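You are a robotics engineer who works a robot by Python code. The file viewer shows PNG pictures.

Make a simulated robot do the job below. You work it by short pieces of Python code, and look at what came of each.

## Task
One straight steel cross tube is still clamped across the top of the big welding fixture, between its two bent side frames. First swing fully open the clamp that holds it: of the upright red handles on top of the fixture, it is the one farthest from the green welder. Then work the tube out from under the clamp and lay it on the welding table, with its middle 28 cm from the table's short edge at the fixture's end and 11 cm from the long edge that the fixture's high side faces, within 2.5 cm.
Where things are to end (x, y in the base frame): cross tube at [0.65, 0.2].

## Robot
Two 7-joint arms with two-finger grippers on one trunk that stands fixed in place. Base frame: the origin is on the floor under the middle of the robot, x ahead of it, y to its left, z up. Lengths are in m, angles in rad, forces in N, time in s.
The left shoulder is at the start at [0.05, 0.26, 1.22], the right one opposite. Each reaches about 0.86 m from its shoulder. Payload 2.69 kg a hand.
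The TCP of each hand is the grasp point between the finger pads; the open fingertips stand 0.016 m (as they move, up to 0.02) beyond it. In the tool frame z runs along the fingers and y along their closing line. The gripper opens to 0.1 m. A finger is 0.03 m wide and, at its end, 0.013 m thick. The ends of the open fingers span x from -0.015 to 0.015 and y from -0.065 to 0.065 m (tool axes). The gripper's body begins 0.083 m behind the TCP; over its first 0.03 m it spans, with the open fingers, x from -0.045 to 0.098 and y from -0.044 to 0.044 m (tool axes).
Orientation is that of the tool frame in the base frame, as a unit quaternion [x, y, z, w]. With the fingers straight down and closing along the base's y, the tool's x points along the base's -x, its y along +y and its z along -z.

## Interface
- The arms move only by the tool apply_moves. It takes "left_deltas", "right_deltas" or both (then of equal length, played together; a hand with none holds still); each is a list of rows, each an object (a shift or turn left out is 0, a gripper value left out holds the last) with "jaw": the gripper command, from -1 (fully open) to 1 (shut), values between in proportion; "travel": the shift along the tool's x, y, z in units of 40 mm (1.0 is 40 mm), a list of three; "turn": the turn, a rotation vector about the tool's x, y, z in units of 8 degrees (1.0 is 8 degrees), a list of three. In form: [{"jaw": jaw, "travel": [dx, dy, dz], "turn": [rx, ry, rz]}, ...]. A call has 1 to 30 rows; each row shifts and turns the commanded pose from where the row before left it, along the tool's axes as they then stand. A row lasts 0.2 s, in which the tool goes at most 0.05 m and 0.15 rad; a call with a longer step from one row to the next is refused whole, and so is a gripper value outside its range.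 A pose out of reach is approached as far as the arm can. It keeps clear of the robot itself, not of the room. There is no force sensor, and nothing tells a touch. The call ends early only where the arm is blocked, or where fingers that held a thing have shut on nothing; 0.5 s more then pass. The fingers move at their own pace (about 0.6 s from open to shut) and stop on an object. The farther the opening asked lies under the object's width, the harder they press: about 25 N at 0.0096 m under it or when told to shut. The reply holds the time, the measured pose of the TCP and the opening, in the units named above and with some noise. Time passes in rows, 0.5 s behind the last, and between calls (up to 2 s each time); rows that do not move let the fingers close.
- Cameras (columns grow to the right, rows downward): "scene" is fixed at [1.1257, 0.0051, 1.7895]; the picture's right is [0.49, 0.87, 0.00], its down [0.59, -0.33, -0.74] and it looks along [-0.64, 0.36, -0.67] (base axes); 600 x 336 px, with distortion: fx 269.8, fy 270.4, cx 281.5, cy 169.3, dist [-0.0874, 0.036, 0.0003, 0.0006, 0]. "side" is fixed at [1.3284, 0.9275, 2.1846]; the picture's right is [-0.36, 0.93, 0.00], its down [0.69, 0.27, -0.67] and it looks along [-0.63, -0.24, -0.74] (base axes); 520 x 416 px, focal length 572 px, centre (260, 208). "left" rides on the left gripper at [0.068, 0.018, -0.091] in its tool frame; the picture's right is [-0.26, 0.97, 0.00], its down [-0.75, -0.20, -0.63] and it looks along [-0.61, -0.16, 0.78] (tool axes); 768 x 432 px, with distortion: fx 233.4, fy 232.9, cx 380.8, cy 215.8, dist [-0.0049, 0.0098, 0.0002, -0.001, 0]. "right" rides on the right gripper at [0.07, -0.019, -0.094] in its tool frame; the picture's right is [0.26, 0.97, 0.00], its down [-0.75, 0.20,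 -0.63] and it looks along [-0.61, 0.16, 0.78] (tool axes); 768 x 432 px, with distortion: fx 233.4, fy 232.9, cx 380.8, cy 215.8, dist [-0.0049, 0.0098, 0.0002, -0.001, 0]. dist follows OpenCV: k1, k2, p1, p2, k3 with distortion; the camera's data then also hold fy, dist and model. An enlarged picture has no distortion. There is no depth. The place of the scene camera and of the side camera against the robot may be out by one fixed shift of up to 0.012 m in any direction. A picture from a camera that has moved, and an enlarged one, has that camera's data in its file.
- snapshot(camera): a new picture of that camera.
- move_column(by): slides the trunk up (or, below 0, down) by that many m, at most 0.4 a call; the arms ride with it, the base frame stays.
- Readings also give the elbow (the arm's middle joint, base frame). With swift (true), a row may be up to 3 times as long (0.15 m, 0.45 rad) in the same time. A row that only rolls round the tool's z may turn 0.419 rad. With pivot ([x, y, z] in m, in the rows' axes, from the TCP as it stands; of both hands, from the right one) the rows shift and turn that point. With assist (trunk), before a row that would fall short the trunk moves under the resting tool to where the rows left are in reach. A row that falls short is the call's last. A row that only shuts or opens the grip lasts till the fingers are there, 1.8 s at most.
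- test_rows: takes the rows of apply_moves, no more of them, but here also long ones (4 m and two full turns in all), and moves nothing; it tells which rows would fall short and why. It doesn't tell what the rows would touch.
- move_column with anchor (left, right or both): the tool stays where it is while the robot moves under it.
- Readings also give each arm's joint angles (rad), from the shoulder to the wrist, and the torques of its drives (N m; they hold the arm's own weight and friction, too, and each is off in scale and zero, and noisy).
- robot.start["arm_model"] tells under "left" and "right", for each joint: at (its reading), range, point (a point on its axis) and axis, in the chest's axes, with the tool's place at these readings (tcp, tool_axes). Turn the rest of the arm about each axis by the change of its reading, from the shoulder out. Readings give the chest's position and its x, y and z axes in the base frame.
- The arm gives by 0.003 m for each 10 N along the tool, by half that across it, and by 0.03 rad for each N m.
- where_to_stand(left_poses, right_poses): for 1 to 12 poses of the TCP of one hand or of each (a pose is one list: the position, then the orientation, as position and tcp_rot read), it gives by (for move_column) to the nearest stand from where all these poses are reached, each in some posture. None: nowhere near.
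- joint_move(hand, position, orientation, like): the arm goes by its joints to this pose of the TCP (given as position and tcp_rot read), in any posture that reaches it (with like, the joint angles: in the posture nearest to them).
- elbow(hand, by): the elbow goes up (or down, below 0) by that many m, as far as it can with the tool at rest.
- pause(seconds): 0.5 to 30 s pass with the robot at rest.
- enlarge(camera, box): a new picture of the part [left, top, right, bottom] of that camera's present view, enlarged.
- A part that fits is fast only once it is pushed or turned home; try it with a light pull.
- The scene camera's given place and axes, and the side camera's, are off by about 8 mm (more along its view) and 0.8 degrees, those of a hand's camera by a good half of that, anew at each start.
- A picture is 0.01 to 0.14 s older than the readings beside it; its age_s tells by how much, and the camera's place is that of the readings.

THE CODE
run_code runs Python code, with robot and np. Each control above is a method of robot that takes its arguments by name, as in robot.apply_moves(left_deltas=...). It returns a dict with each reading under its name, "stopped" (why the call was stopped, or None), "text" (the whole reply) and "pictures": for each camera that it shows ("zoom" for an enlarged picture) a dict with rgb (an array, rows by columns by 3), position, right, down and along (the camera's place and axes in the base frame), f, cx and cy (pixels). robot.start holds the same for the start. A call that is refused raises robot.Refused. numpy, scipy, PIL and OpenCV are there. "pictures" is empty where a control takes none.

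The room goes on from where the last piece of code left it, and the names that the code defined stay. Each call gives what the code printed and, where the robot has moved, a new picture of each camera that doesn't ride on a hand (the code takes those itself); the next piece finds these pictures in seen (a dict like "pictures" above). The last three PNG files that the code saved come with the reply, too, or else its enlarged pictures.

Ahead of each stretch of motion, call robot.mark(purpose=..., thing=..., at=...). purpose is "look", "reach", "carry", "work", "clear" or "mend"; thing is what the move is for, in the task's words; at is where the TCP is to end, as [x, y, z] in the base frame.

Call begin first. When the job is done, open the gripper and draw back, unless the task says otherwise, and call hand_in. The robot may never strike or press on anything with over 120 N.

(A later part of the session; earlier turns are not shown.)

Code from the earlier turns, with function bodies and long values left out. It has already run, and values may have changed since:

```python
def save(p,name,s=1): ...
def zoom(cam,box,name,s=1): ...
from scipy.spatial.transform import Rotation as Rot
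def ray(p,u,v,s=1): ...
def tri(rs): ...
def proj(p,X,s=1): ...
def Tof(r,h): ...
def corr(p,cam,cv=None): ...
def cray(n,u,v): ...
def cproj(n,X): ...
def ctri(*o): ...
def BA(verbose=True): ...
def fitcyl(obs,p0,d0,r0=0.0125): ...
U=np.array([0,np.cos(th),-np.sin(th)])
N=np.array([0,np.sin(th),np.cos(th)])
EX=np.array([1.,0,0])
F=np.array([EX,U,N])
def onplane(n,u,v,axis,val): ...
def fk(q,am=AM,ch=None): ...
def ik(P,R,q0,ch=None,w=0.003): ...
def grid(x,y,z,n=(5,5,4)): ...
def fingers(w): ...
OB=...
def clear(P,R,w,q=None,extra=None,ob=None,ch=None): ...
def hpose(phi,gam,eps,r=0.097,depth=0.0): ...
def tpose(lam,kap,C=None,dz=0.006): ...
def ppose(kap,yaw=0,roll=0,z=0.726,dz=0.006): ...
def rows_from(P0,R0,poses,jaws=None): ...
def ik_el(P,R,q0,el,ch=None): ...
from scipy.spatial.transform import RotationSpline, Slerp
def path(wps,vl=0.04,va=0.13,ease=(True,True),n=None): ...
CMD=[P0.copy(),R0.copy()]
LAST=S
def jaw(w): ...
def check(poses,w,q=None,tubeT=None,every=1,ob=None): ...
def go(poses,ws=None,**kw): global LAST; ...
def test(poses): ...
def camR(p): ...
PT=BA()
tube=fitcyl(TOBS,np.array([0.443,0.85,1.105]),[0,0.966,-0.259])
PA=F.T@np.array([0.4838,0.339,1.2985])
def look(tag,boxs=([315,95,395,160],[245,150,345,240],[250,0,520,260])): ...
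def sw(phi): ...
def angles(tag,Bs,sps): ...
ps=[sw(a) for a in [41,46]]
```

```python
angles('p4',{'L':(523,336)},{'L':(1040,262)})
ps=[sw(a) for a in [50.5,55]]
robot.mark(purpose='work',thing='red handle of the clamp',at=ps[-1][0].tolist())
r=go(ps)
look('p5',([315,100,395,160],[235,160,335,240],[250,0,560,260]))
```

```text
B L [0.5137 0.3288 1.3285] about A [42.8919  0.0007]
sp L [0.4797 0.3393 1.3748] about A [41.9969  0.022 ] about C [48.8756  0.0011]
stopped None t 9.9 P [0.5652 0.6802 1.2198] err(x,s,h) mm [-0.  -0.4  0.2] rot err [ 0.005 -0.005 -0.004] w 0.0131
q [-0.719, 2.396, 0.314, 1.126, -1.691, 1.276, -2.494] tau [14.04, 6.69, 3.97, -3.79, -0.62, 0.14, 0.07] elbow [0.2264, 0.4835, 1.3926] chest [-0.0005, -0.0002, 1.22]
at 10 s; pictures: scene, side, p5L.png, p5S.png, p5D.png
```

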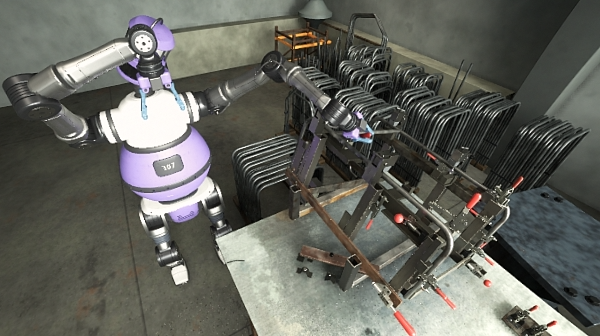

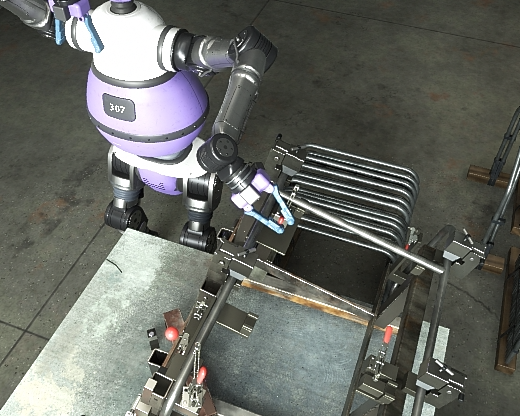

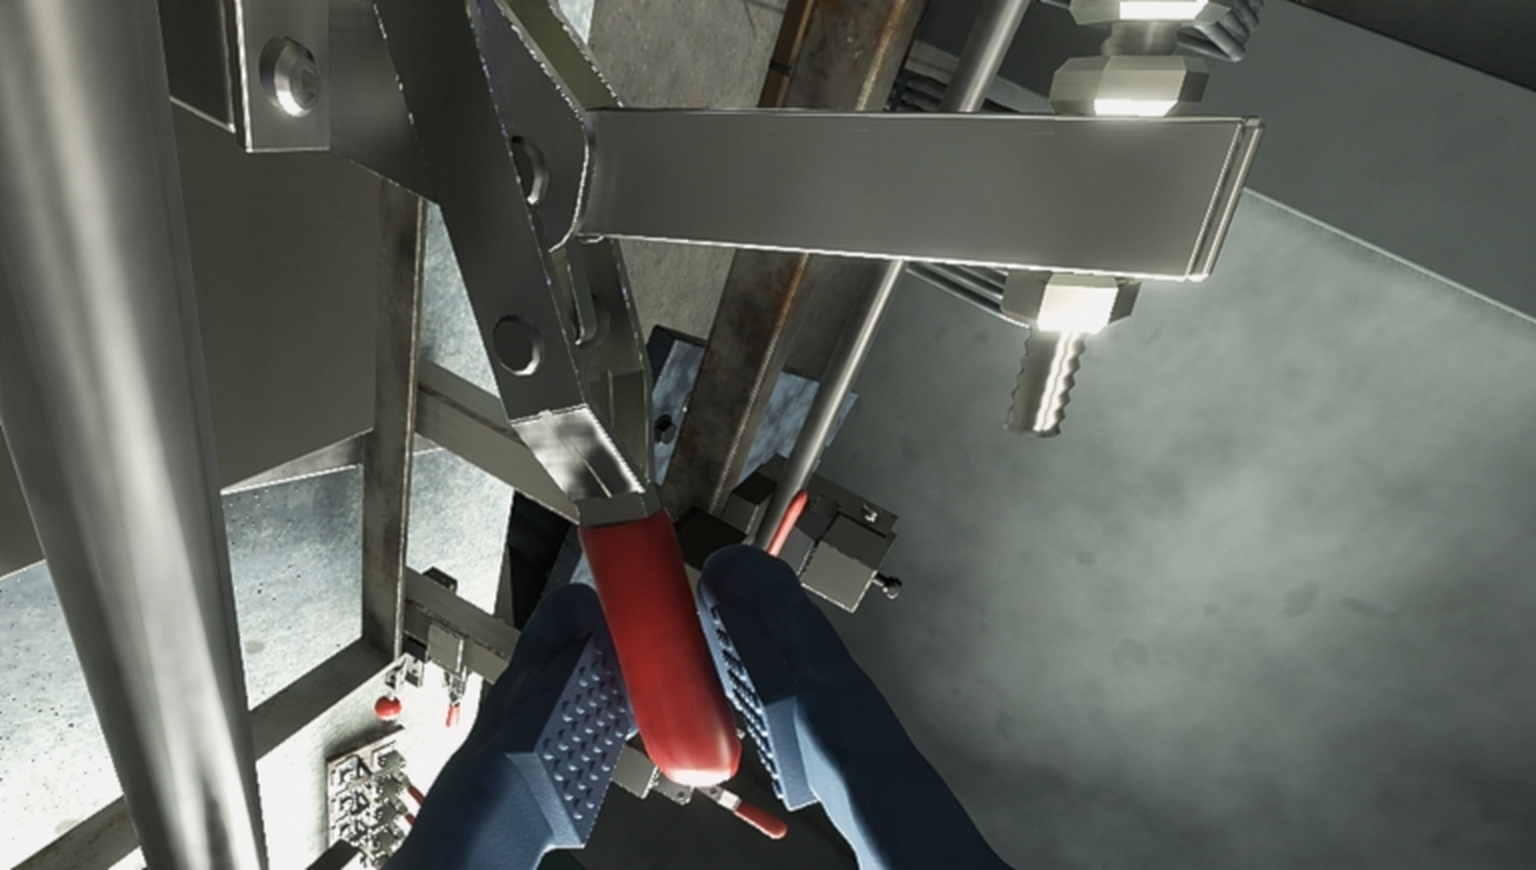

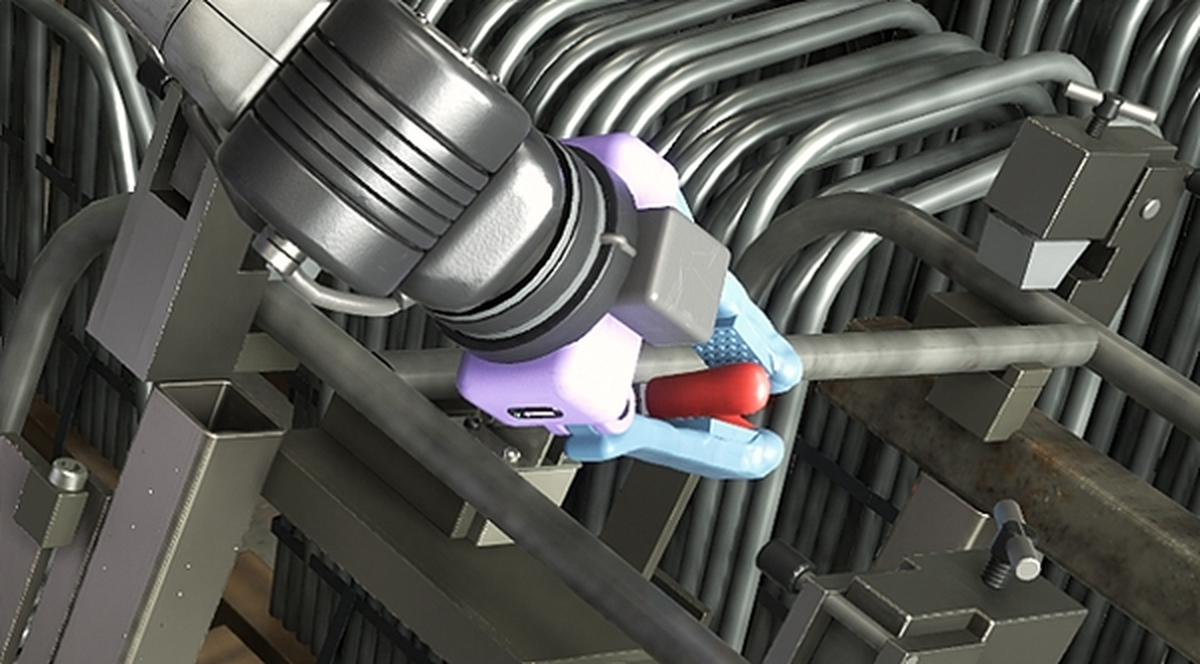

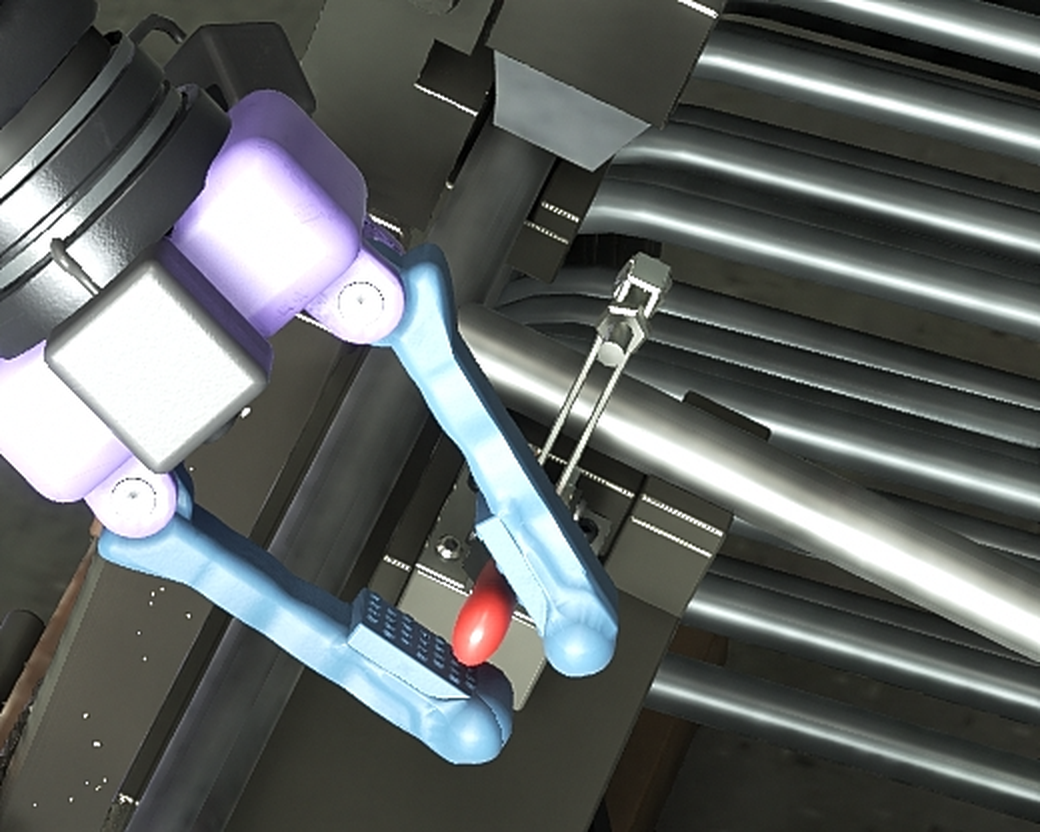

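```python
angles('p5',{'L':(514,344)},{'L':(1032,434),'D':(611,353)})
ps=[sw(a) for a in [59,63]]
robot.mark(purpose='work',thing='red handle of the clamp',at=ps[-1][0].tolist())
r=go(ps)
look('p6',([315,100,395,160],[235,170,335,250],[250,0,560,260]))
```

```text
B L [0.5173 0.3288 1.3235] about A [51.0873  0.0002]
sp L [0.5038 0.3393 1.38  ] about A [58.743   0.0299] about C [71.4776  0.002 ]
sp D [0.4959 0.3393 1.3695] about A [54.7532  0.0179] about C [63.1614 -0.0081]
stopped None t 10.6 P [0.5694 0.6782 1.2099] err(x,s,h) mm [-3.1  0.3  2. ] rot err [-0.     0.003  0.003] w 0.014
q [-0.723, 2.381, 0.319, 1.138, -1.689, 1.227, -2.62] tau [12.04, 7.01, 4.85, -2.53, 0.12, -0.47, -0.11] elbow [0.2252, 0.4841, 1.3911] chest [-0.0001, 0.0004, 1.2203]
at 11 s; pictures: scene, side, p6L.png, p6S.png, p6D.png
```

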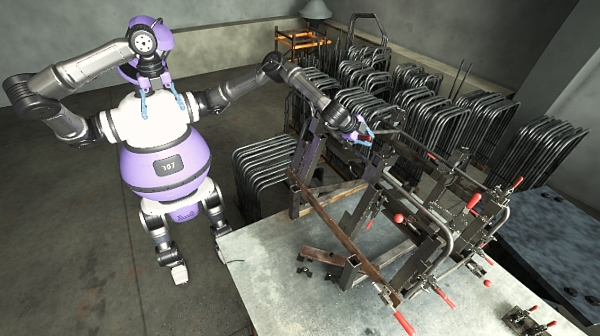

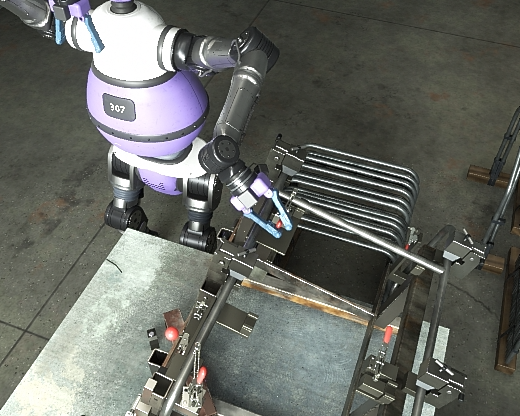

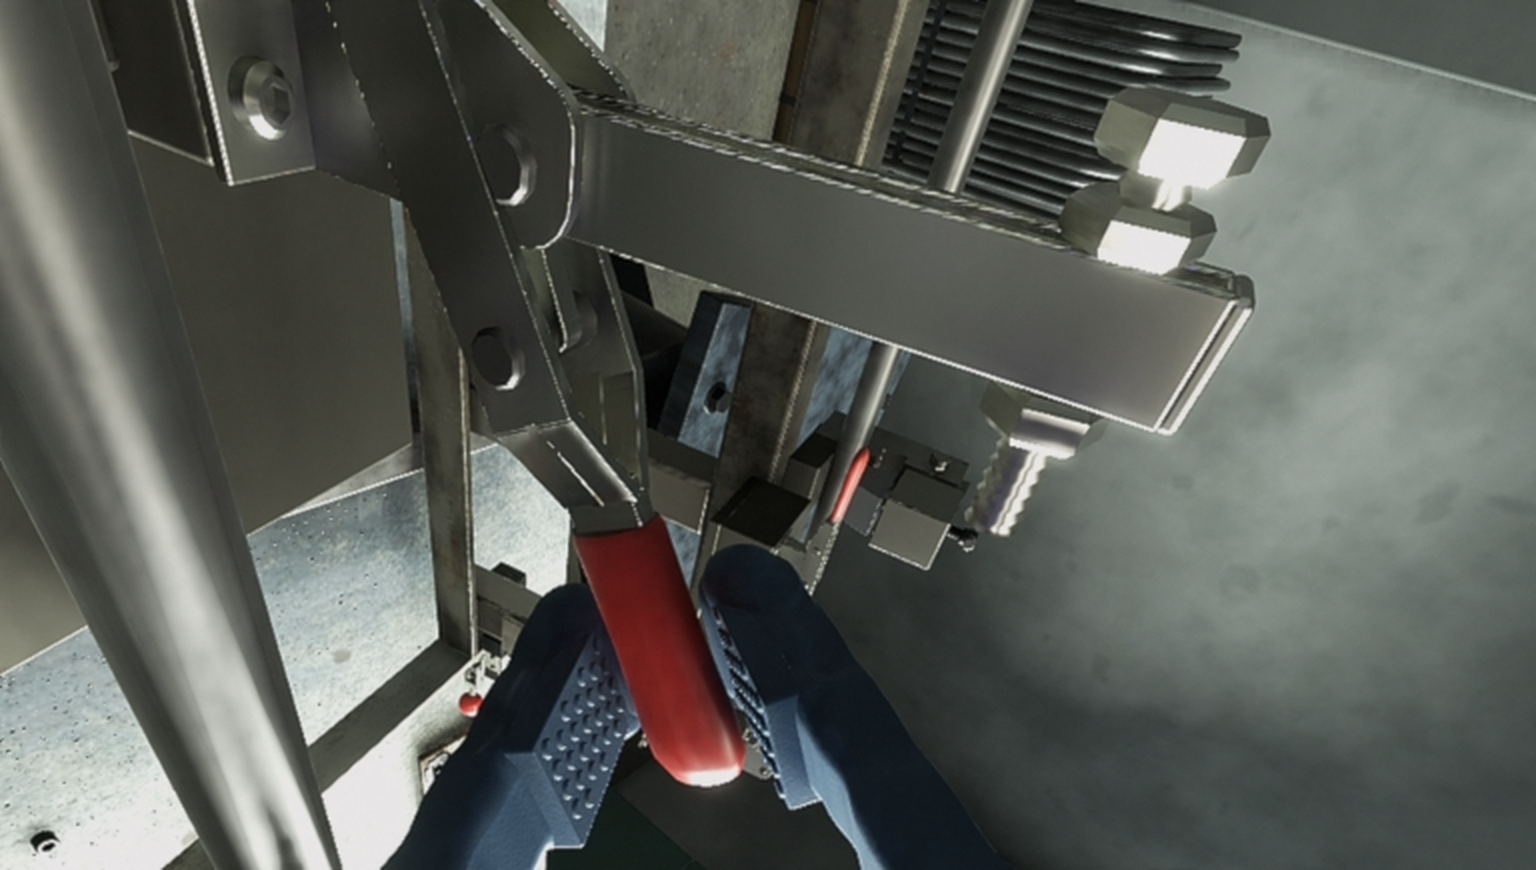

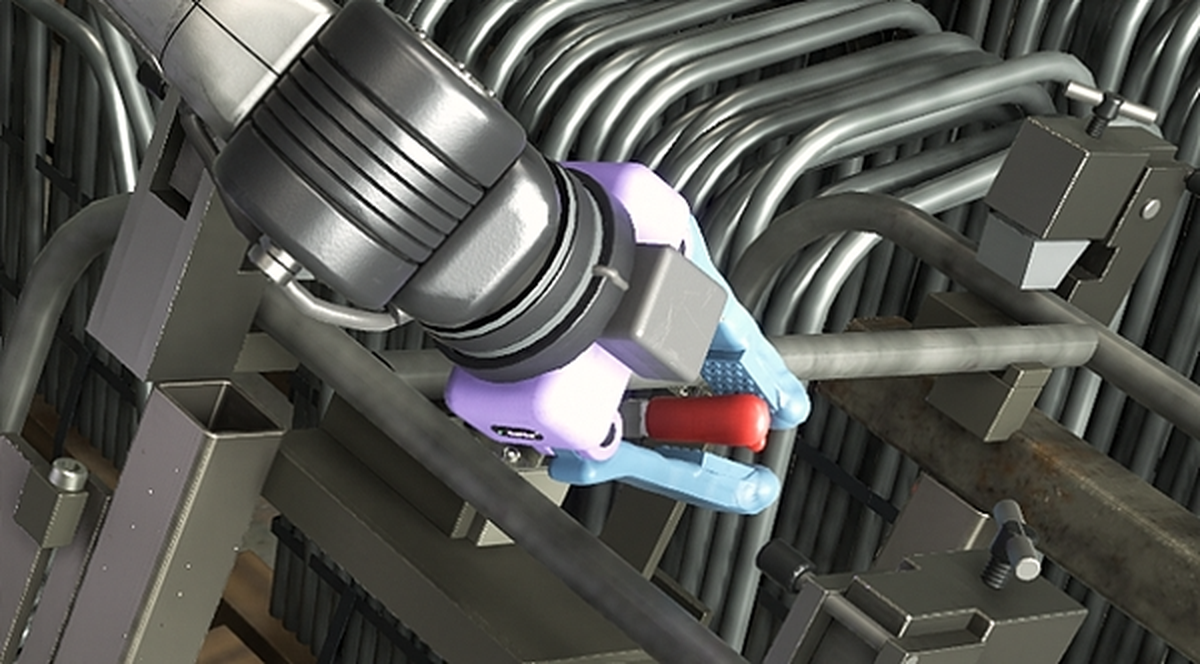

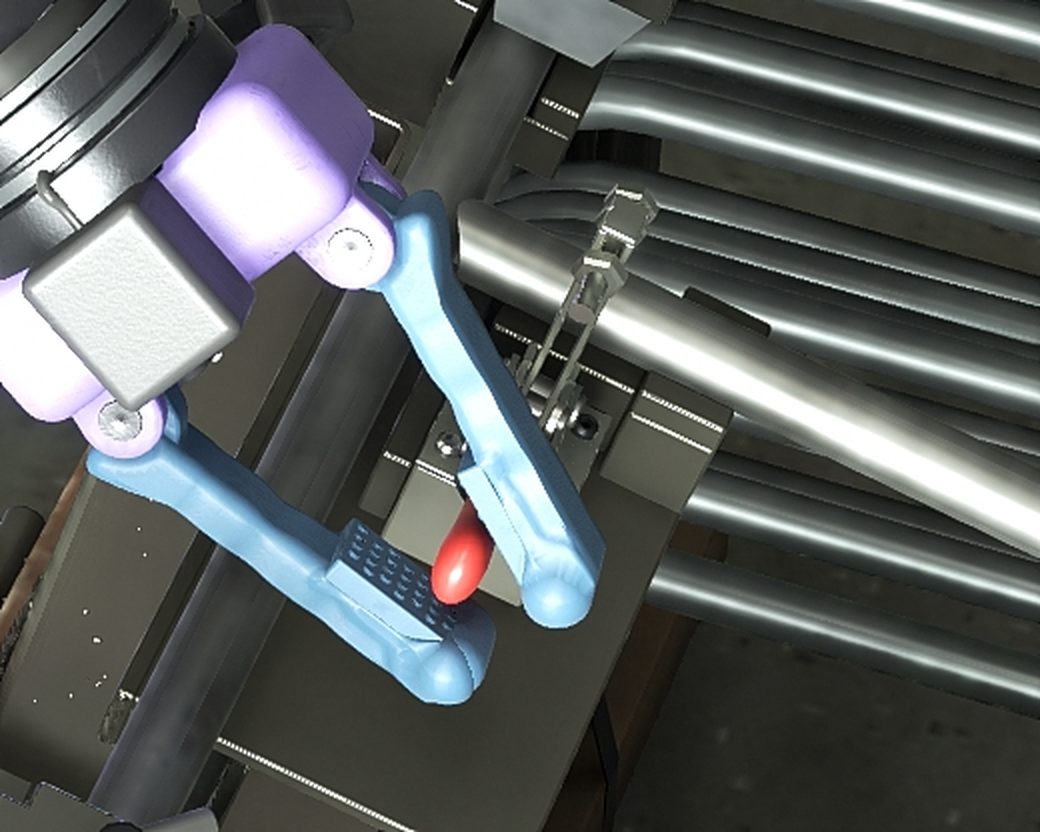

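```python
angles('p6',{'L':(491,358)},{'L':(985,530)})
ps=[sw(66)]
robot.mark(purpose='work',thing='red handle of the clamp',at=ps[-1][0].tolist())
r=go(ps)
look('p7',([315,100,395,160],[235,170,335,250],[250,0,560,260]))
```

```text
B L [0.5188 0.3288 1.3186] about A [57.8514 -0.0012]
sp L [0.521  0.3393 1.3759] about A [70.5087  0.032 ] about C [87.6014  0.0007]
stopped None t 11.2 P [0.5696 0.6783 1.2084] err(x,s,h) mm [-5.2  0.8  5.4] rot err [ 0.004 -0.009  0.007] w 0.0153
q [-0.709, 2.363, 0.323, 1.148, -1.684, 1.203, -2.672] tau [9.36, 7.58, 5.44, 0.08, 1.09, -1.57, -0.13] elbow [0.2181, 0.4871, 1.3899] chest [-0.0019, 0.0006, 1.2208]
at 11 s; pictures: scene, side, p7L.png, p7S.png, p7D.png
```

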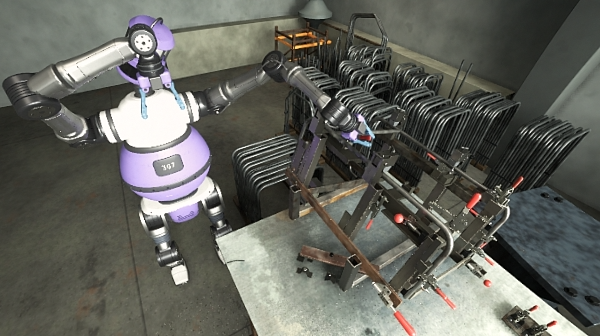

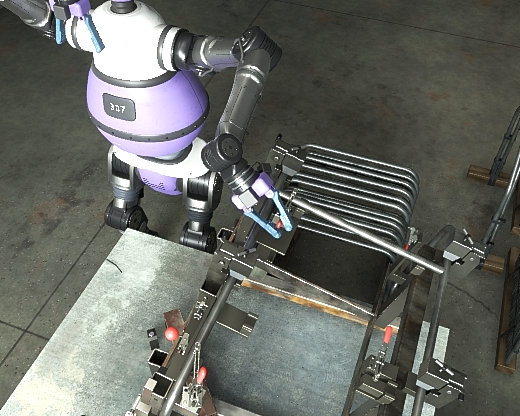

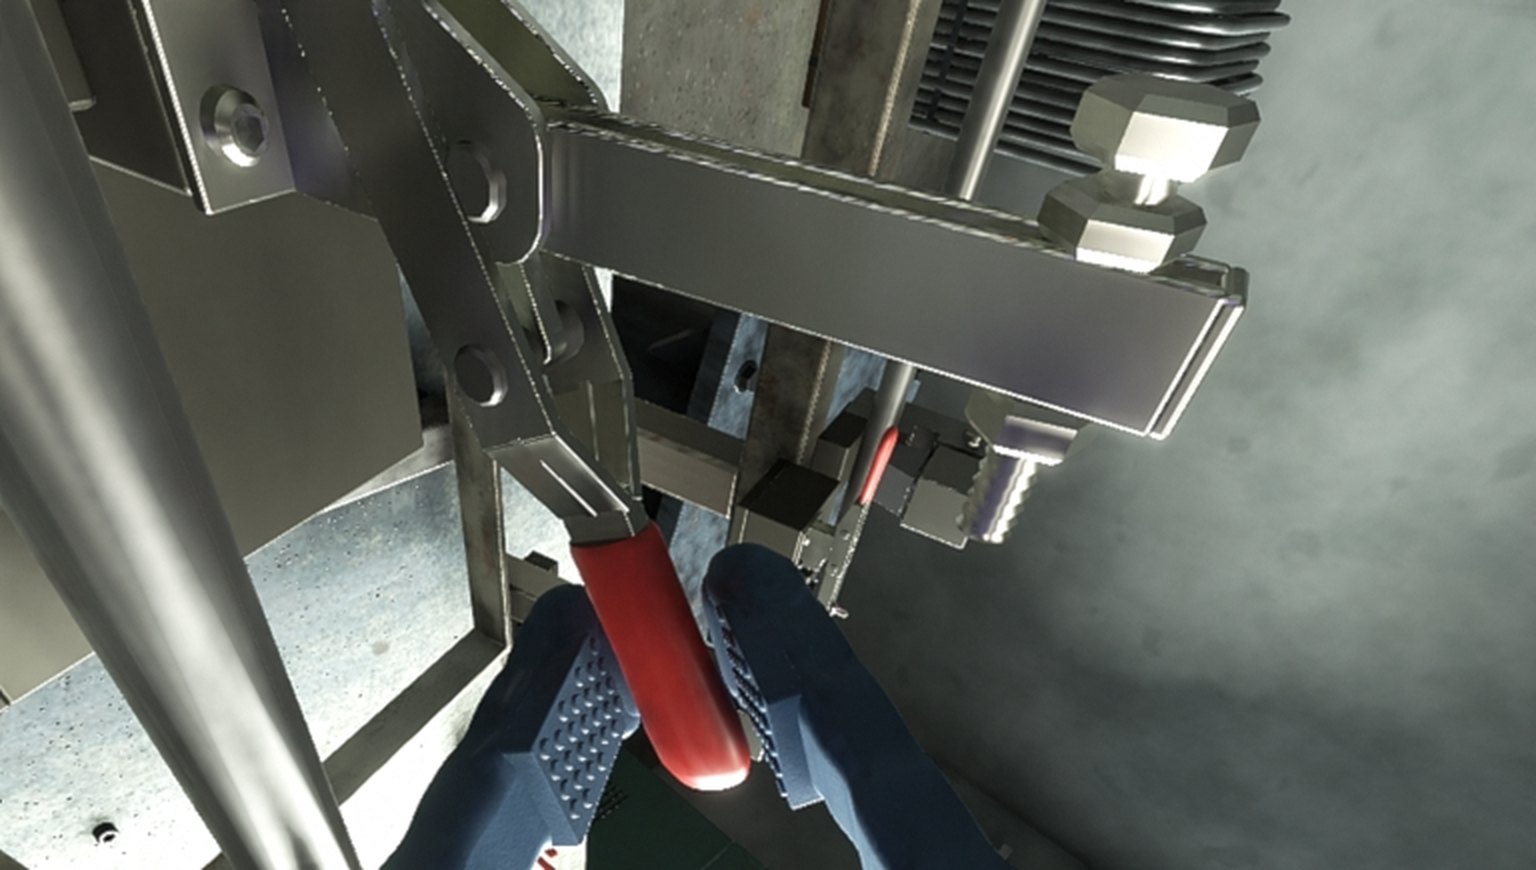

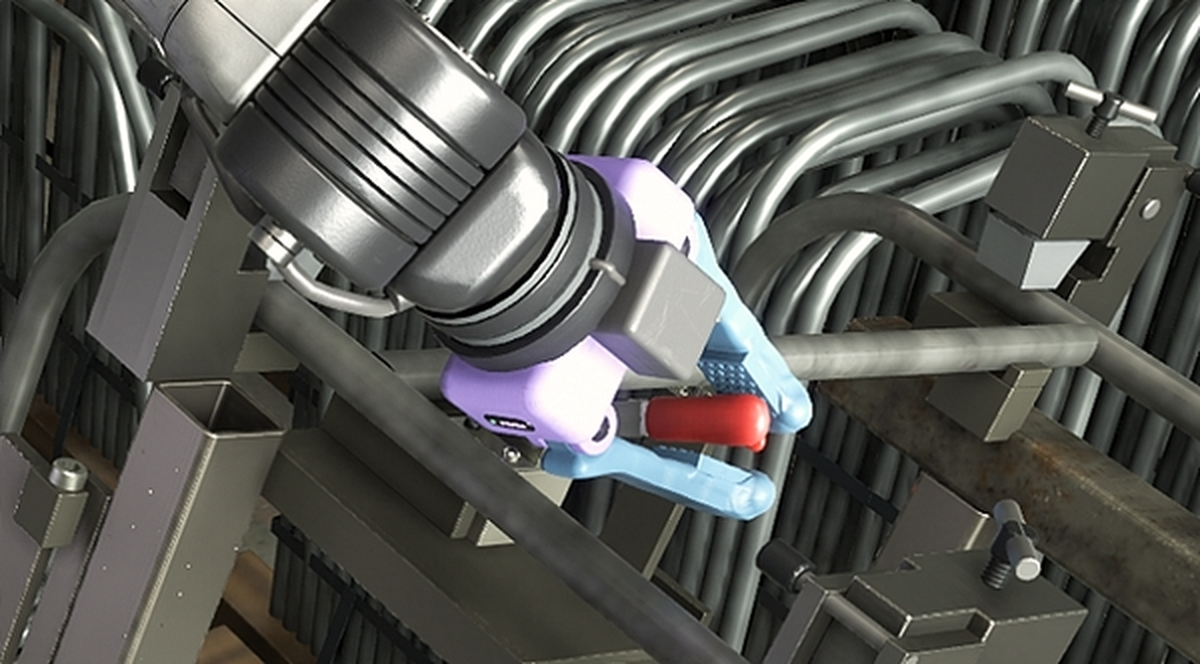

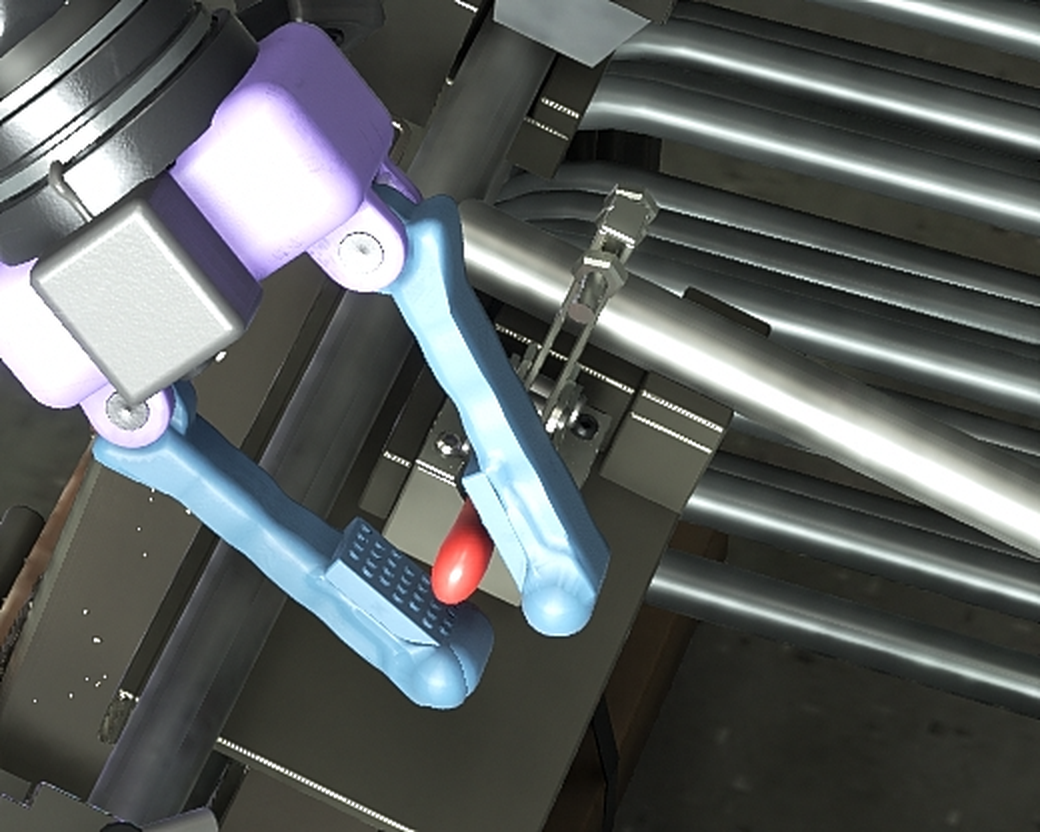

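```python
TD=tube[1].copy(); TN=np.cross(EX,TD); TN/=np.linalg.norm(TN)
def along_tube(n,u,v,off=0.0095):
    X=onplane(n,u,v,TN,TN@tube[0]+off); return X
Ea,Eb=along_tube('e1',293,275),along_tube('e2',978,500); print(F@Ea,F@Eb)
smid=(U@Ea+U@Eb)/2; TC=tube[0]+TD*(smid-U@tube[0]); print(TC,F@TC)
OB['bar']=[(.482,.525),(.331,.347),(1.3,1.388)]
OB['blk3']=[(.375,.44),(.717,.80),(1.2,1.393)]; OB['fr2']=[(.27,1.0),(.735,.756),(1.2,1.301)]
for i,rr in enumerate(np.arange(0.05,0.115,0.006)):
    c=F@PA+rr*np.array([np.sin(np.radians(60)),0,np.cos(np.radians(60))]); OB['hd%d'%i]=[(c[0]-.006,c[0]+.006),(.334,.344),(c[2]-.007,c[2]+.007)]
Pr,Rr=sw(61)[0],sw(64)[1]
Pt,Rt=tpose(50,10,dz=0.003)
sl=Slerp([0,1],Rot.from_matrix([Rr,Rt]))
dh=np.sin(np.radians(60))*EX+np.cos(np.radians(60))*N
w1=(Pr-0.032*Rr[:,2]+0.008*dh,Rr)
pre=Pt-0.055*Rt[:,2]
wps=[(Pr,Rr),w1,(F.T@np.array([0.55,0.31,1.43]),sl(0.25).as_matrix()),(F.T@np.array([0.48,0.41,1.45]),sl(0.65).as_matrix()),(F.T@np.array([0.405,0.50,1.40]),sl(0.95).as_matrix()),(pre,Rt)]
ps=path(wps,ease=(True,True))
ws=list(np.interp(np.arange(len(ps)),[0,4,len(ps)-1],[0.036,0.036,0.055]))
check(ps,ws); test([(Pr,Rr)]+ps)
```

```text
[0.4465 0.3047 1.3014] [0.4448 0.7412 1.2983]
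[0.4451 0.8391 1.111 ] [0.4451 0.5229 1.2903]
0 [0.572 0.668 1.22 ] 0.0 [-0.7   2.39  0.33  1.15 -1.67  1.24 -2.64] {'fing': (3, 'hd9'), 'body': (57, 'blk2'), 'cam': (46, 'low'), 'fore': (91, 'blk1'), 'upper': (144, 'blk1')}
1 [0.572 0.657 1.242] 0.0 [-0.68  2.41  0.34  1.14 -1.65  1.28 -2.66] {'fing': (12, 'hd10'), 'body': (65, 'blk2'), 'cam': (64, 'blk1'), 'fore': (110, 'blk1'), 'upper': (154, 'blk1')}
2 [0.567 0.662 1.268] 0.0 [-0.65  2.4   0.38  1.06 -1.58  1.32 -2.68] {'fing': (18, 'hd10'), 'body': (79, 'blk2'), 'cam': (71, 'tb1'), 'fore': (123, 'blk1'), 'upper': (157, 'blk1')}
3 [0.562 0.665 1.282] 0.0 [-0.64  2.39  0.42  1.   -1.52  1.34 -2.68] {'fing': (23, 'bar'), 'body': (97, 'blk2'), 'cam': (74, 'tb1'), 'fore': (130, 'blk1'), 'upper': (159, 'blk1')}
4 [0.556 0.668 1.294] 0.0 [-0.62  2.37  0.45  0.95 -1.47  1.37 -2.65] {'fing': (26, 'bar'), 'body': (113, 'bar'), 'cam': (77, 'tb1'), 'fore': (133, 'blk1'), 'upper': (159, 'blk1')}
5 [0.55  0.67  1.301] 0.0 [-0.61  2.35  0.47  0.92 -1.42  1.39 -2.61] {'fing': (29, 'bar'), 'body': (118, 'bar'), 'cam': (78, 'tb1'), 'fore': (135, 'blk1'), 'upper': (160, 'blk1')}
6 [0.542 0.675 1.305] 0.0 [-0.58  2.31  0.49  0.9  -1.38  1.4  -2.57] {'fing': (30, 'bar'), 'body': (118, 'bar'), 'cam': (76, 'tb1'), 'fore': (134, 'blk1'), 'upper': (160, 'blk1')}
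7 [0.532 0.688 1.307] 0.0 [-0.56  2.27  0.51  0.86 -1.34  1.4  -2.54] {'fing': (31, 'bar'), 'body': (115, 'bar'), 'cam': (70, 'tb1'), 'fore': (130, 'blk1'), 'upper': (159, 'blk1')}
8 [0.521 0.705 1.306] 0.0 [-0.55  2.23  0.53  0.82 -1.31  1.4  -2.52] {'fing': (33, 'bar'), 'body': (112, 'bar'), 'cam': (63, 'tb1'), 'fore': (125, 'blk1'), 'upper': (156, 'blk1')}
9 [0.51  0.725 1.304] 0.0 [-0.55  2.18  0.55  0.76 -1.27  1.4  -2.51] {'fing': (35, 'bar'), 'body': (109, 'tb1'), 'cam': (58, 'tb1'), 'fore': (121, 'blk1'), 'upper': (153, 'blk1')}
10 [0.497 0.746 1.3  ] 0.0 [-0.55  2.14  0.57  0.69 -1.22  1.4  -2.51] {'fing': (44, 'bar'), 'body': (108, 'tb1'), 'cam': (58, 'tb1'), 'fore': (119, 'blk1'), 'upper': (150, 'blk1')}
11 [0.484 0.765 1.296] 0.0 [-0.56  2.1   0.6   0.62 -1.17  1.4  -2.51] {'fing': (59, 'bar'), 'body': (111, 'tb1'), 'cam': (58, 'tb1'), 'fore': (118, 'tb1'), 'upper': (148, 'blk1')}
12 [0.471 0.782 1.29 ] 0.0 [-0.55  2.05  0.62  0.57 -1.14  1.4  -2.49] {'fing': (74, 'bar'), 'body': (115, 'tb1'), 'cam': (57, 'tb1'), 'fore': (119, 'tb1'), 'upper': (148, 'blk1')}
13 [0.454 0.799 1.281] 0.0 [-0.53  1.99  0.64  0.55 -1.11  1.4  -2.47] {'fing': (89, 'bar'), 'body': (120, 'tb1'), 'cam': (57, 'tb1'), 'fore': (122, 'tb1'), 'upper': (152, 'blk1')}
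14 [0.437 0.816 1.268] 0.0 [-0.49  1.93  0.65  0.54 -1.09  1.39 -2.44] {'fing': (106, 'bar'), 'body': (127, 'tb1'), 'cam': (59, 'tb1'), 'fore': (127, 'tb1'), 'upper': (151, 'fr1')}
15 [0.419 0.831 1.251] 0.0 [-0.46  1.85  0.66  0.53 -1.08  1.38 -2.41] {'fing': (124, 'bar'), 'body': (136, 'blk1'), 'cam': (66, 'tb1'), 'fore': (129, 'blk1'), 'upper': (148, 'fr1')}
16 [0.406 0.844 1.227] 0.0 [-0.42  1.77  0.67  0.55 -1.07  1.35 -2.37] {'fing': (132, 'low'), 'body': (141, 'blk1'), 'cam': (71, 'blk1'), 'fore': (130, 'blk1'), 'upper': (147, 'fr1')}
17 [0.402 0.845 1.189] 0.0 [-0.34  1.63  0.7   0.67 -1.17  1.3  -2.3 ] {'fing': (115, 'low'), 'body': (135, 'low'), 'cam': (68, 'blk1'), 'fore': (121, 'fr1'), 'upper': (148, 'fr1')}
18 [0.401 0.842 1.162] 0.0 [-0.32  1.54  0.74  0.75 -1.26  1.28 -2.26] {'fing': (106, 'low'), 'body': (114, 'low'), 'cam': (69, 'blk1'), 'fore': (111, 'fr1'), 'upper': (151, 'fr1')}
19 [0.401 0.839 1.149] 0.0 [-0.32  1.5   0.76  0.79 -1.29  1.26 -2.25] {'fing': (102, 'low'), 'body': (104, 'low'), 'cam': (68, 'blk1'), 'fore': (107, 'fr1'), 'upper': (153, 'fr1')}
every row is in reach
at 11 s; pictures: scene, side
```

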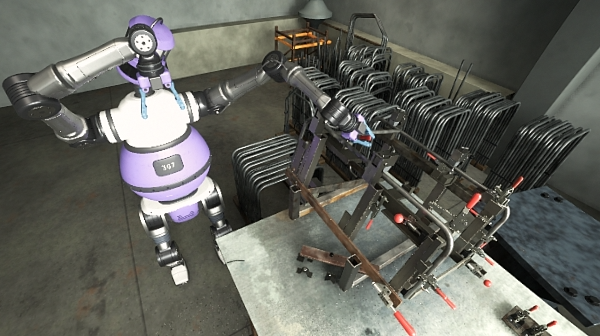

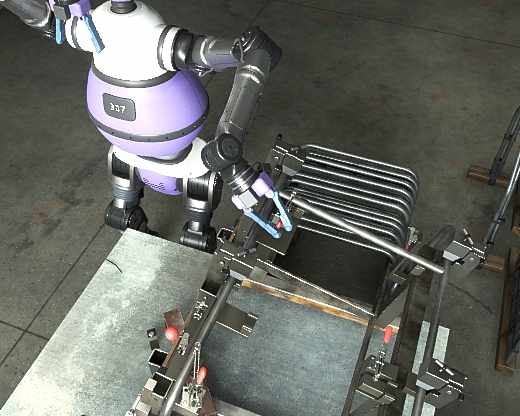

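```python
w1=(Pr-0.04*Rr[:,2]+0.006*dh,Rr)
ps=[(Pr,Rr),(Pr,Rr)]+path([(Pr,Rr),w1],vl=0.03)
ws=[0.04]*len(ps)
check(ps,ws)
assert min(v[0] for v in clear(Pr,Rr,0.04,ob={k:v for k,v in OB.items() if not k.startswith('hd')}).values())>6
robot.mark(purpose='clear',thing='red handle of the clamp',at=ps[-1][0].tolist())
r=go(ps,ws)
look('p8',([315,100,395,160],[235,170,335,250],[250,0,560,260]))
```

```text
0 [0.571 0.678 1.211] 0.0 [-0.72  2.38  0.32  1.14 -1.68  1.22 -2.64] {'fing': (7, 'hd9'), 'body': (46, 'bar'), 'cam': (40, 'low'), 'fore': (80, 'blk1'), 'upper': (138, 'blk1')}
1 [0.571 0.678 1.211] 0.0 [-0.72  2.38  0.32  1.14 -1.68  1.22 -2.64] {'fing': (7, 'hd9'), 'body': (46, 'bar'), 'cam': (40, 'low'), 'fore': (80, 'blk1'), 'upper': (138, 'blk1')}
2 [0.57  0.671 1.218] 0.0 [-0.7   2.39  0.33  1.15 -1.68  1.23 -2.64] {'fing': (5, 'hd9'), 'body': (56, 'bar'), 'cam': (45, 'low'), 'fore': (88, 'blk1'), 'upper': (143, 'blk1')}
3 [0.57  0.657 1.233] 0.0 [-0.67  2.4   0.33  1.17 -1.67  1.27 -2.64] {'fing': (8, 'hd9'), 'body': (63, 'blk2'), 'cam': (55, 'low'), 'fore': (104, 'blk1'), 'upper': (152, 'blk1')}
4 [0.569 0.649 1.24 ] 0.0 [-0.66  2.41  0.34  1.18 -1.66  1.29 -2.64] {'fing': (13, 'hd10'), 'body': (68, 'blk2'), 'cam': (60, 'blk1'), 'fore': (112, 'blk1'), 'upper': (157, 'blk1')}
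stopped None t 12.6 P [0.5686 0.6481 1.2411] err(x,s,h) mm [-0.7 -1.5  0.9] rot err [ 0.001  0.001 -0.   ] w 0.0398
q [-0.648, 2.416, 0.323, 1.192, -1.658, 1.285, -2.632] tau [13.08, 7.34, 4.5, -4.19, -0.55, 0.08, -0.04] elbow [0.216, 0.4751, 1.4074] chest [0.0011, 0.0003, 1.2204]
at 13 s; pictures: scene, side, p8L.png, p8S.png, p8D.png
```

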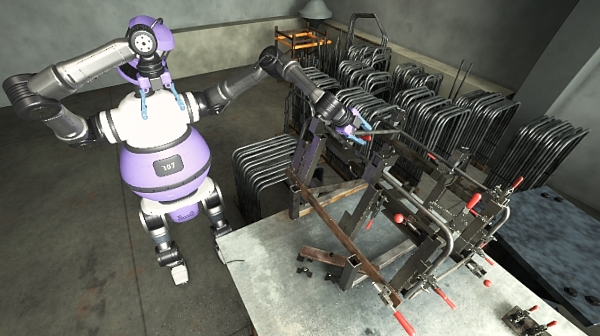

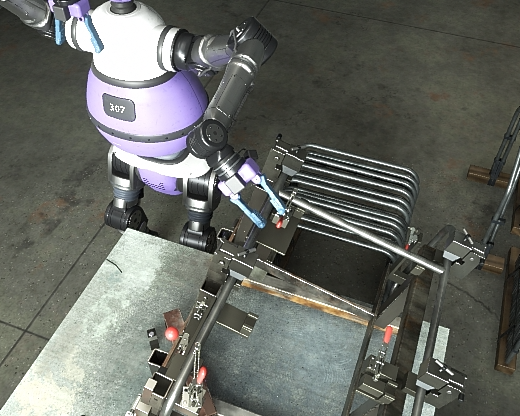

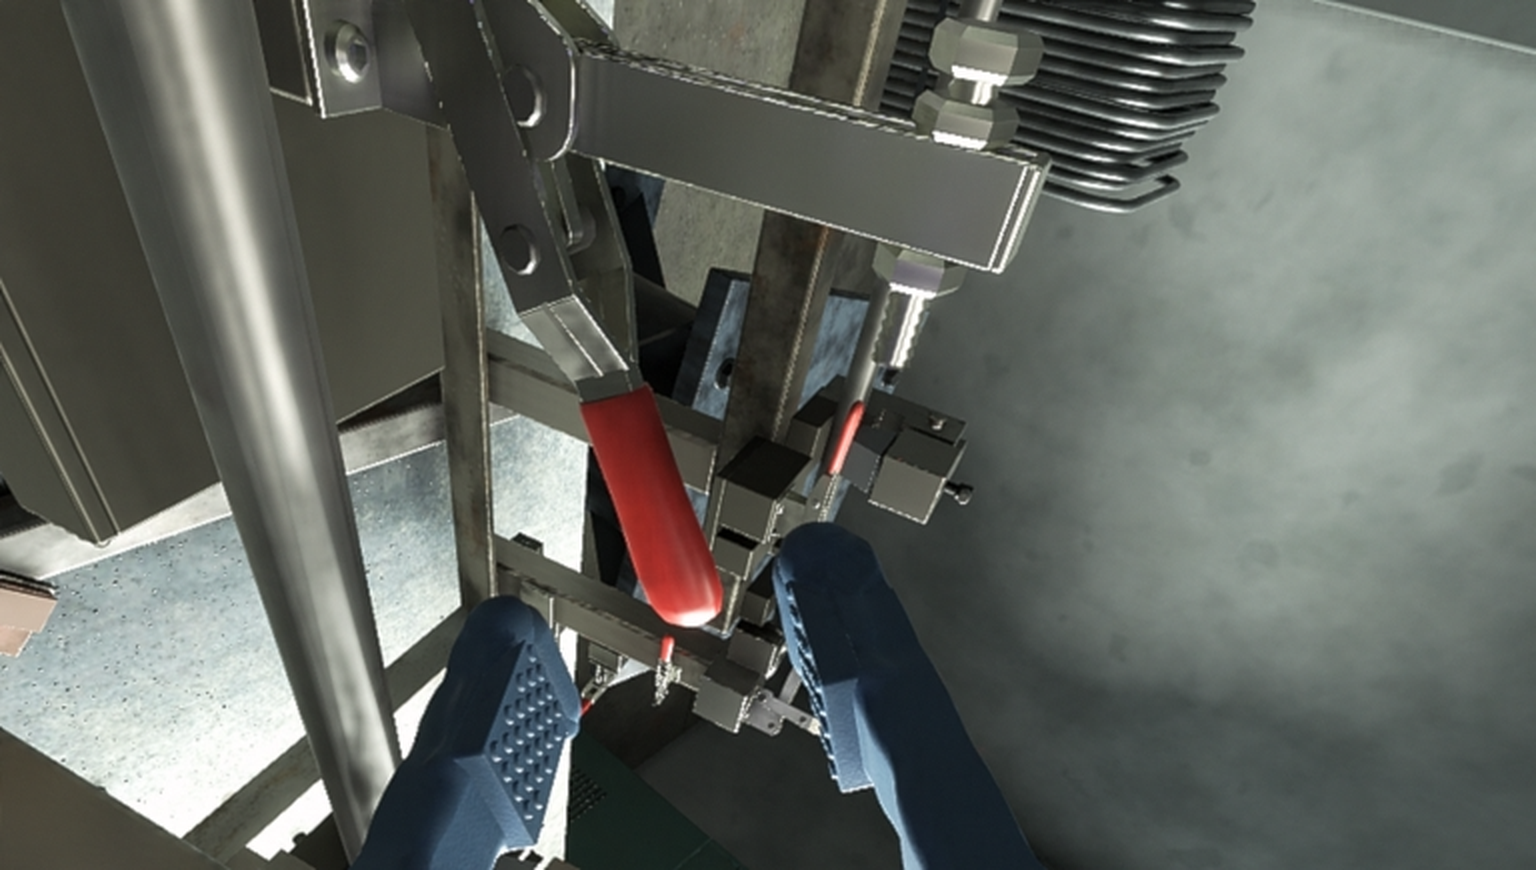

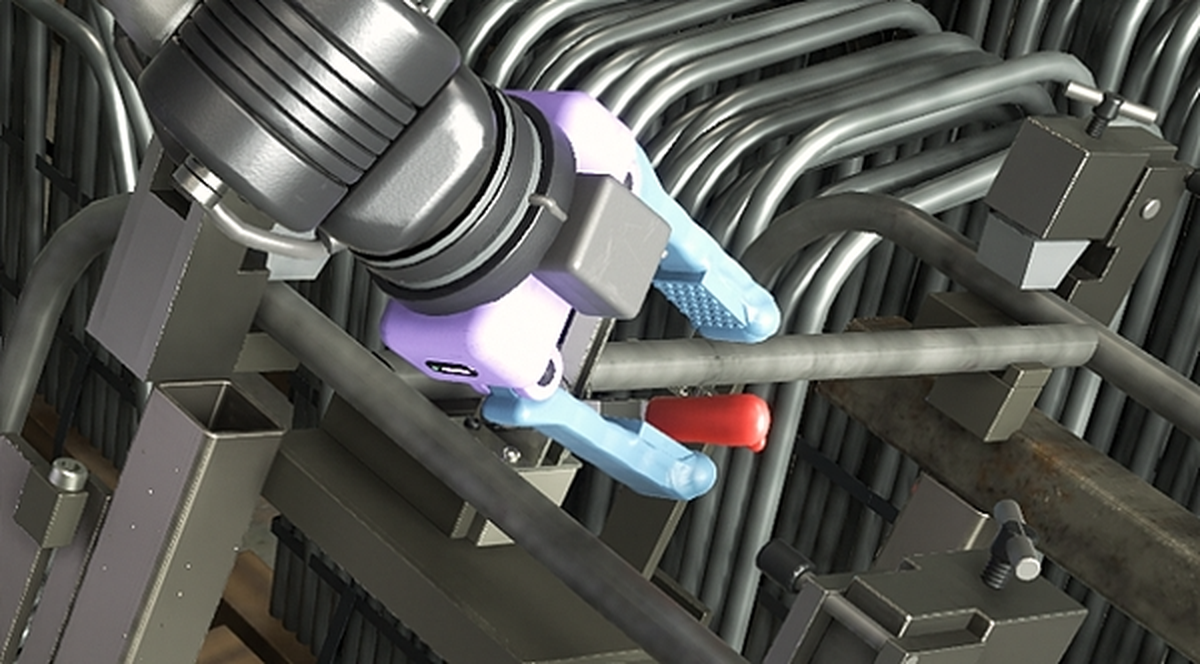

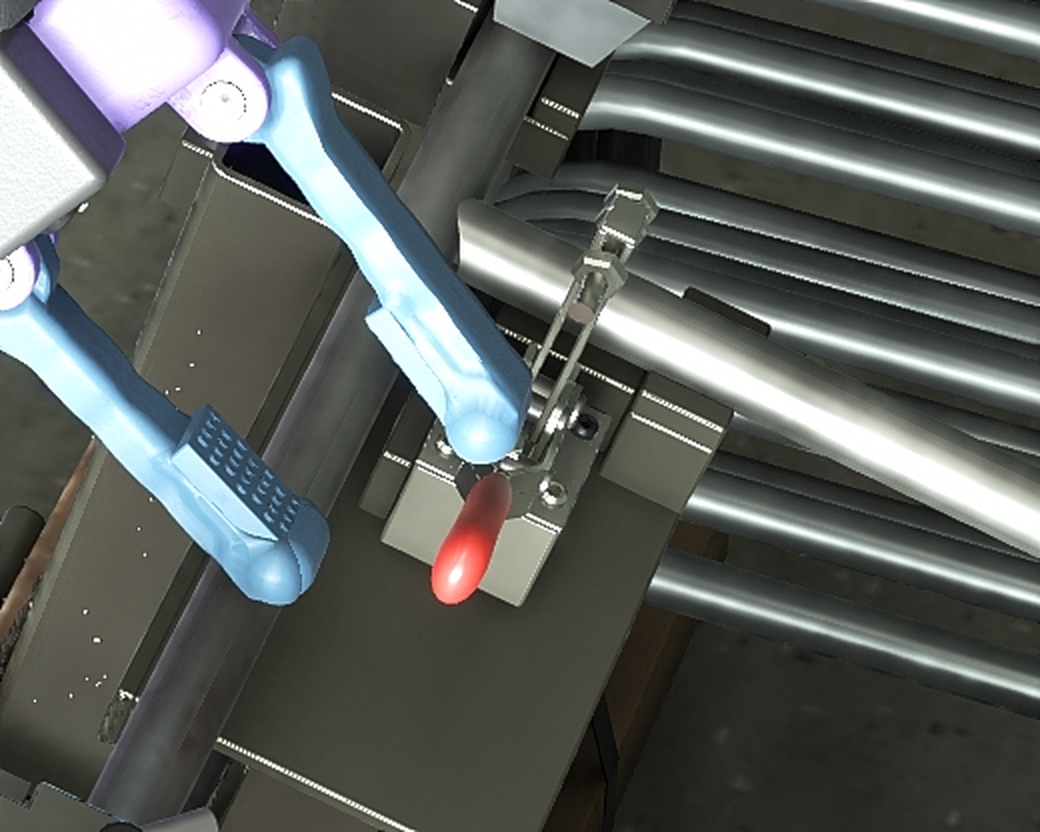

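```python
X,e=ctri(('a5',624,325),('g3',601,336)); print('ball',X,F@X,e, F@PT['sq1'])
OB['side']=[(.3,1.15),(.17,.40),(0.85,1.25)]
OB['blk3']=[(.375,.423),(.717,.80),(1.2,1.393)]; OB['knob3']=[(.41,.45),(.78,.82),(1.34,1.38)]
def carry_wps(Pt,Rt,kap):
    Pp,Rp=ppose(kap,dz=0.003)
    return [(Pt+F.T@[0.002,0,0.028],Rt),(Pt+F.T@[0.004,-0.045,0.11],Rt),(np.array([0.448,0.70,1.335]),(Rot.from_euler('x',-6,degrees=True).as_matrix()@ppose(kap,88,-48)[1])),
      (np.array([0.475,0.48,1.345]),ppose(kap,66,-40)[1]),(np.array([0.54,0.26,1.18]),ppose(kap,26,-17)[1]),(np.array([0.635,0.197,0.86]),Rp),(Pp+[0,0,0.045],Rp)]
wps=[(CMD[0],CMD[1]),(F.T@np.array([0.55,0.31,1.435]),sl(0.22).as_matrix()),(F.T@np.array([0.48,0.41,1.45]),sl(0.65).as_matrix()),(F.T@np.array([0.405,0.495,1.39]),sl(0.97).as_matrix()),(pre,Rt)]
ps=path(wps,va=0.14)
ws=list(np.interp(np.arange(len(ps)),[0,6,len(ps)-1],[0.04,0.04,0.052]))
check(ps,ws,every=2)
cw=carry_wps(Pt,Rt,10)
test(ps+[(Pt,Rt)]+cw+[ppose(10,dz=0.003)])
```

```text
ball [0.8654 0.5519 1.145 ] [0.8654 0.2368 1.2488] [0.3, 0.3] [0.4456 0.2    1.0027]
0 [0.568 0.652 1.249] 0.0 [-0.64  2.41  0.34  1.16 -1.63  1.29 -2.64] {'fing': (18, 'bar'), 'body': (72, 'blk2'), 'cam': (62, 'blk1'), 'fore': (116, 'blk1'), 'upper': (159, 'blk1')}
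2 [0.558 0.665 1.291] 0.0 [-0.61  2.38  0.41  1.   -1.5   1.36 -2.68] {'fing': (27, 'bar'), 'body': (108, 'blk2'), 'cam': (78, 'tb1'), 'fore': (136, 'blk1'), 'upper': (162, 'blk1')}
4 [0.544 0.676 1.308] 0.0 [-0.57  2.33  0.46  0.91 -1.4   1.4  -2.61] {'fing': (35, 'bar'), 'body': (122, 'bar'), 'cam': (79, 'tb1'), 'fore': (137, 'blk1'), 'upper': (162, 'blk1')}
6 [0.524 0.704 1.308] 0.0 [-0.54  2.24  0.5   0.83 -1.32  1.4  -2.55] {'fing': (33, 'bar'), 'body': (114, 'bar'), 'cam': (65, 'tb1'), 'fore': (127, 'blk1'), 'upper': (157, 'blk1')}
8 [0.5   0.743 1.301] 0.0 [-0.54  2.15  0.55  0.71 -1.23  1.4  -2.52] {'fing': (42, 'bar'), 'body': (109, 'tb1'), 'cam': (58, 'tb1'), 'fore': (120, 'blk1'), 'upper': (150, 'blk1')}
10 [0.474 0.778 1.292] 0.0 [-0.53  2.06  0.6   0.6  -1.14  1.4  -2.49] {'fing': (71, 'bar'), 'body': (114, 'tb1'), 'cam': (57, 'tb1'), 'fore': (119, 'tb1'), 'upper': (148, 'blk1')}
12 [0.442 0.806 1.27 ] 0.0 [-0.42  1.91  0.61  0.62 -1.13  1.38 -2.39] {'fing': (97, 'bar'), 'body': (119, 'tb1'), 'cam': (53, 'tb1'), 'fore': (126, 'tb1'), 'upper': (154, 'fr1')}
14 [0.408 0.833 1.227] 0.0 [-0.26  1.7   0.64  0.68 -1.2   1.35 -2.28] {'fing': (123, 'low'), 'body': (129, 'blk1'), 'cam': (61, 'blk1'), 'fore': (128, 'blk1'), 'upper': (150, 'fr1')}
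16 [0.402 0.84  1.163] 0.0 [-0.21  1.52  0.7   0.77 -1.32  1.3  -2.25] {'fing': (104, 'low'), 'body': (112, 'low'), 'cam': (67, 'blk1'), 'fore': (108, 'fr1'), 'upper': (148, 'fr1')}
17 [0.401 0.839 1.149] 0.0 [-0.21  1.48  0.71  0.8  -1.34  1.29 -2.24] {'fing': (103, 'low'), 'body': (104, 'low'), 'cam': (68, 'blk1'), 'fore': (104, 'fr1'), 'upper': (149, 'fr1')}
left hand would fall short: row 25, 26, 27 (row 25: joint 1, 2 at its end (1 is at the shoulder); short by 0.149 m and 0.227 rad; another posture of the arm reaches the last pose; with assist the robot looks for a place from which the rows are in reach)
at 13 s; pictures: scene, side
```

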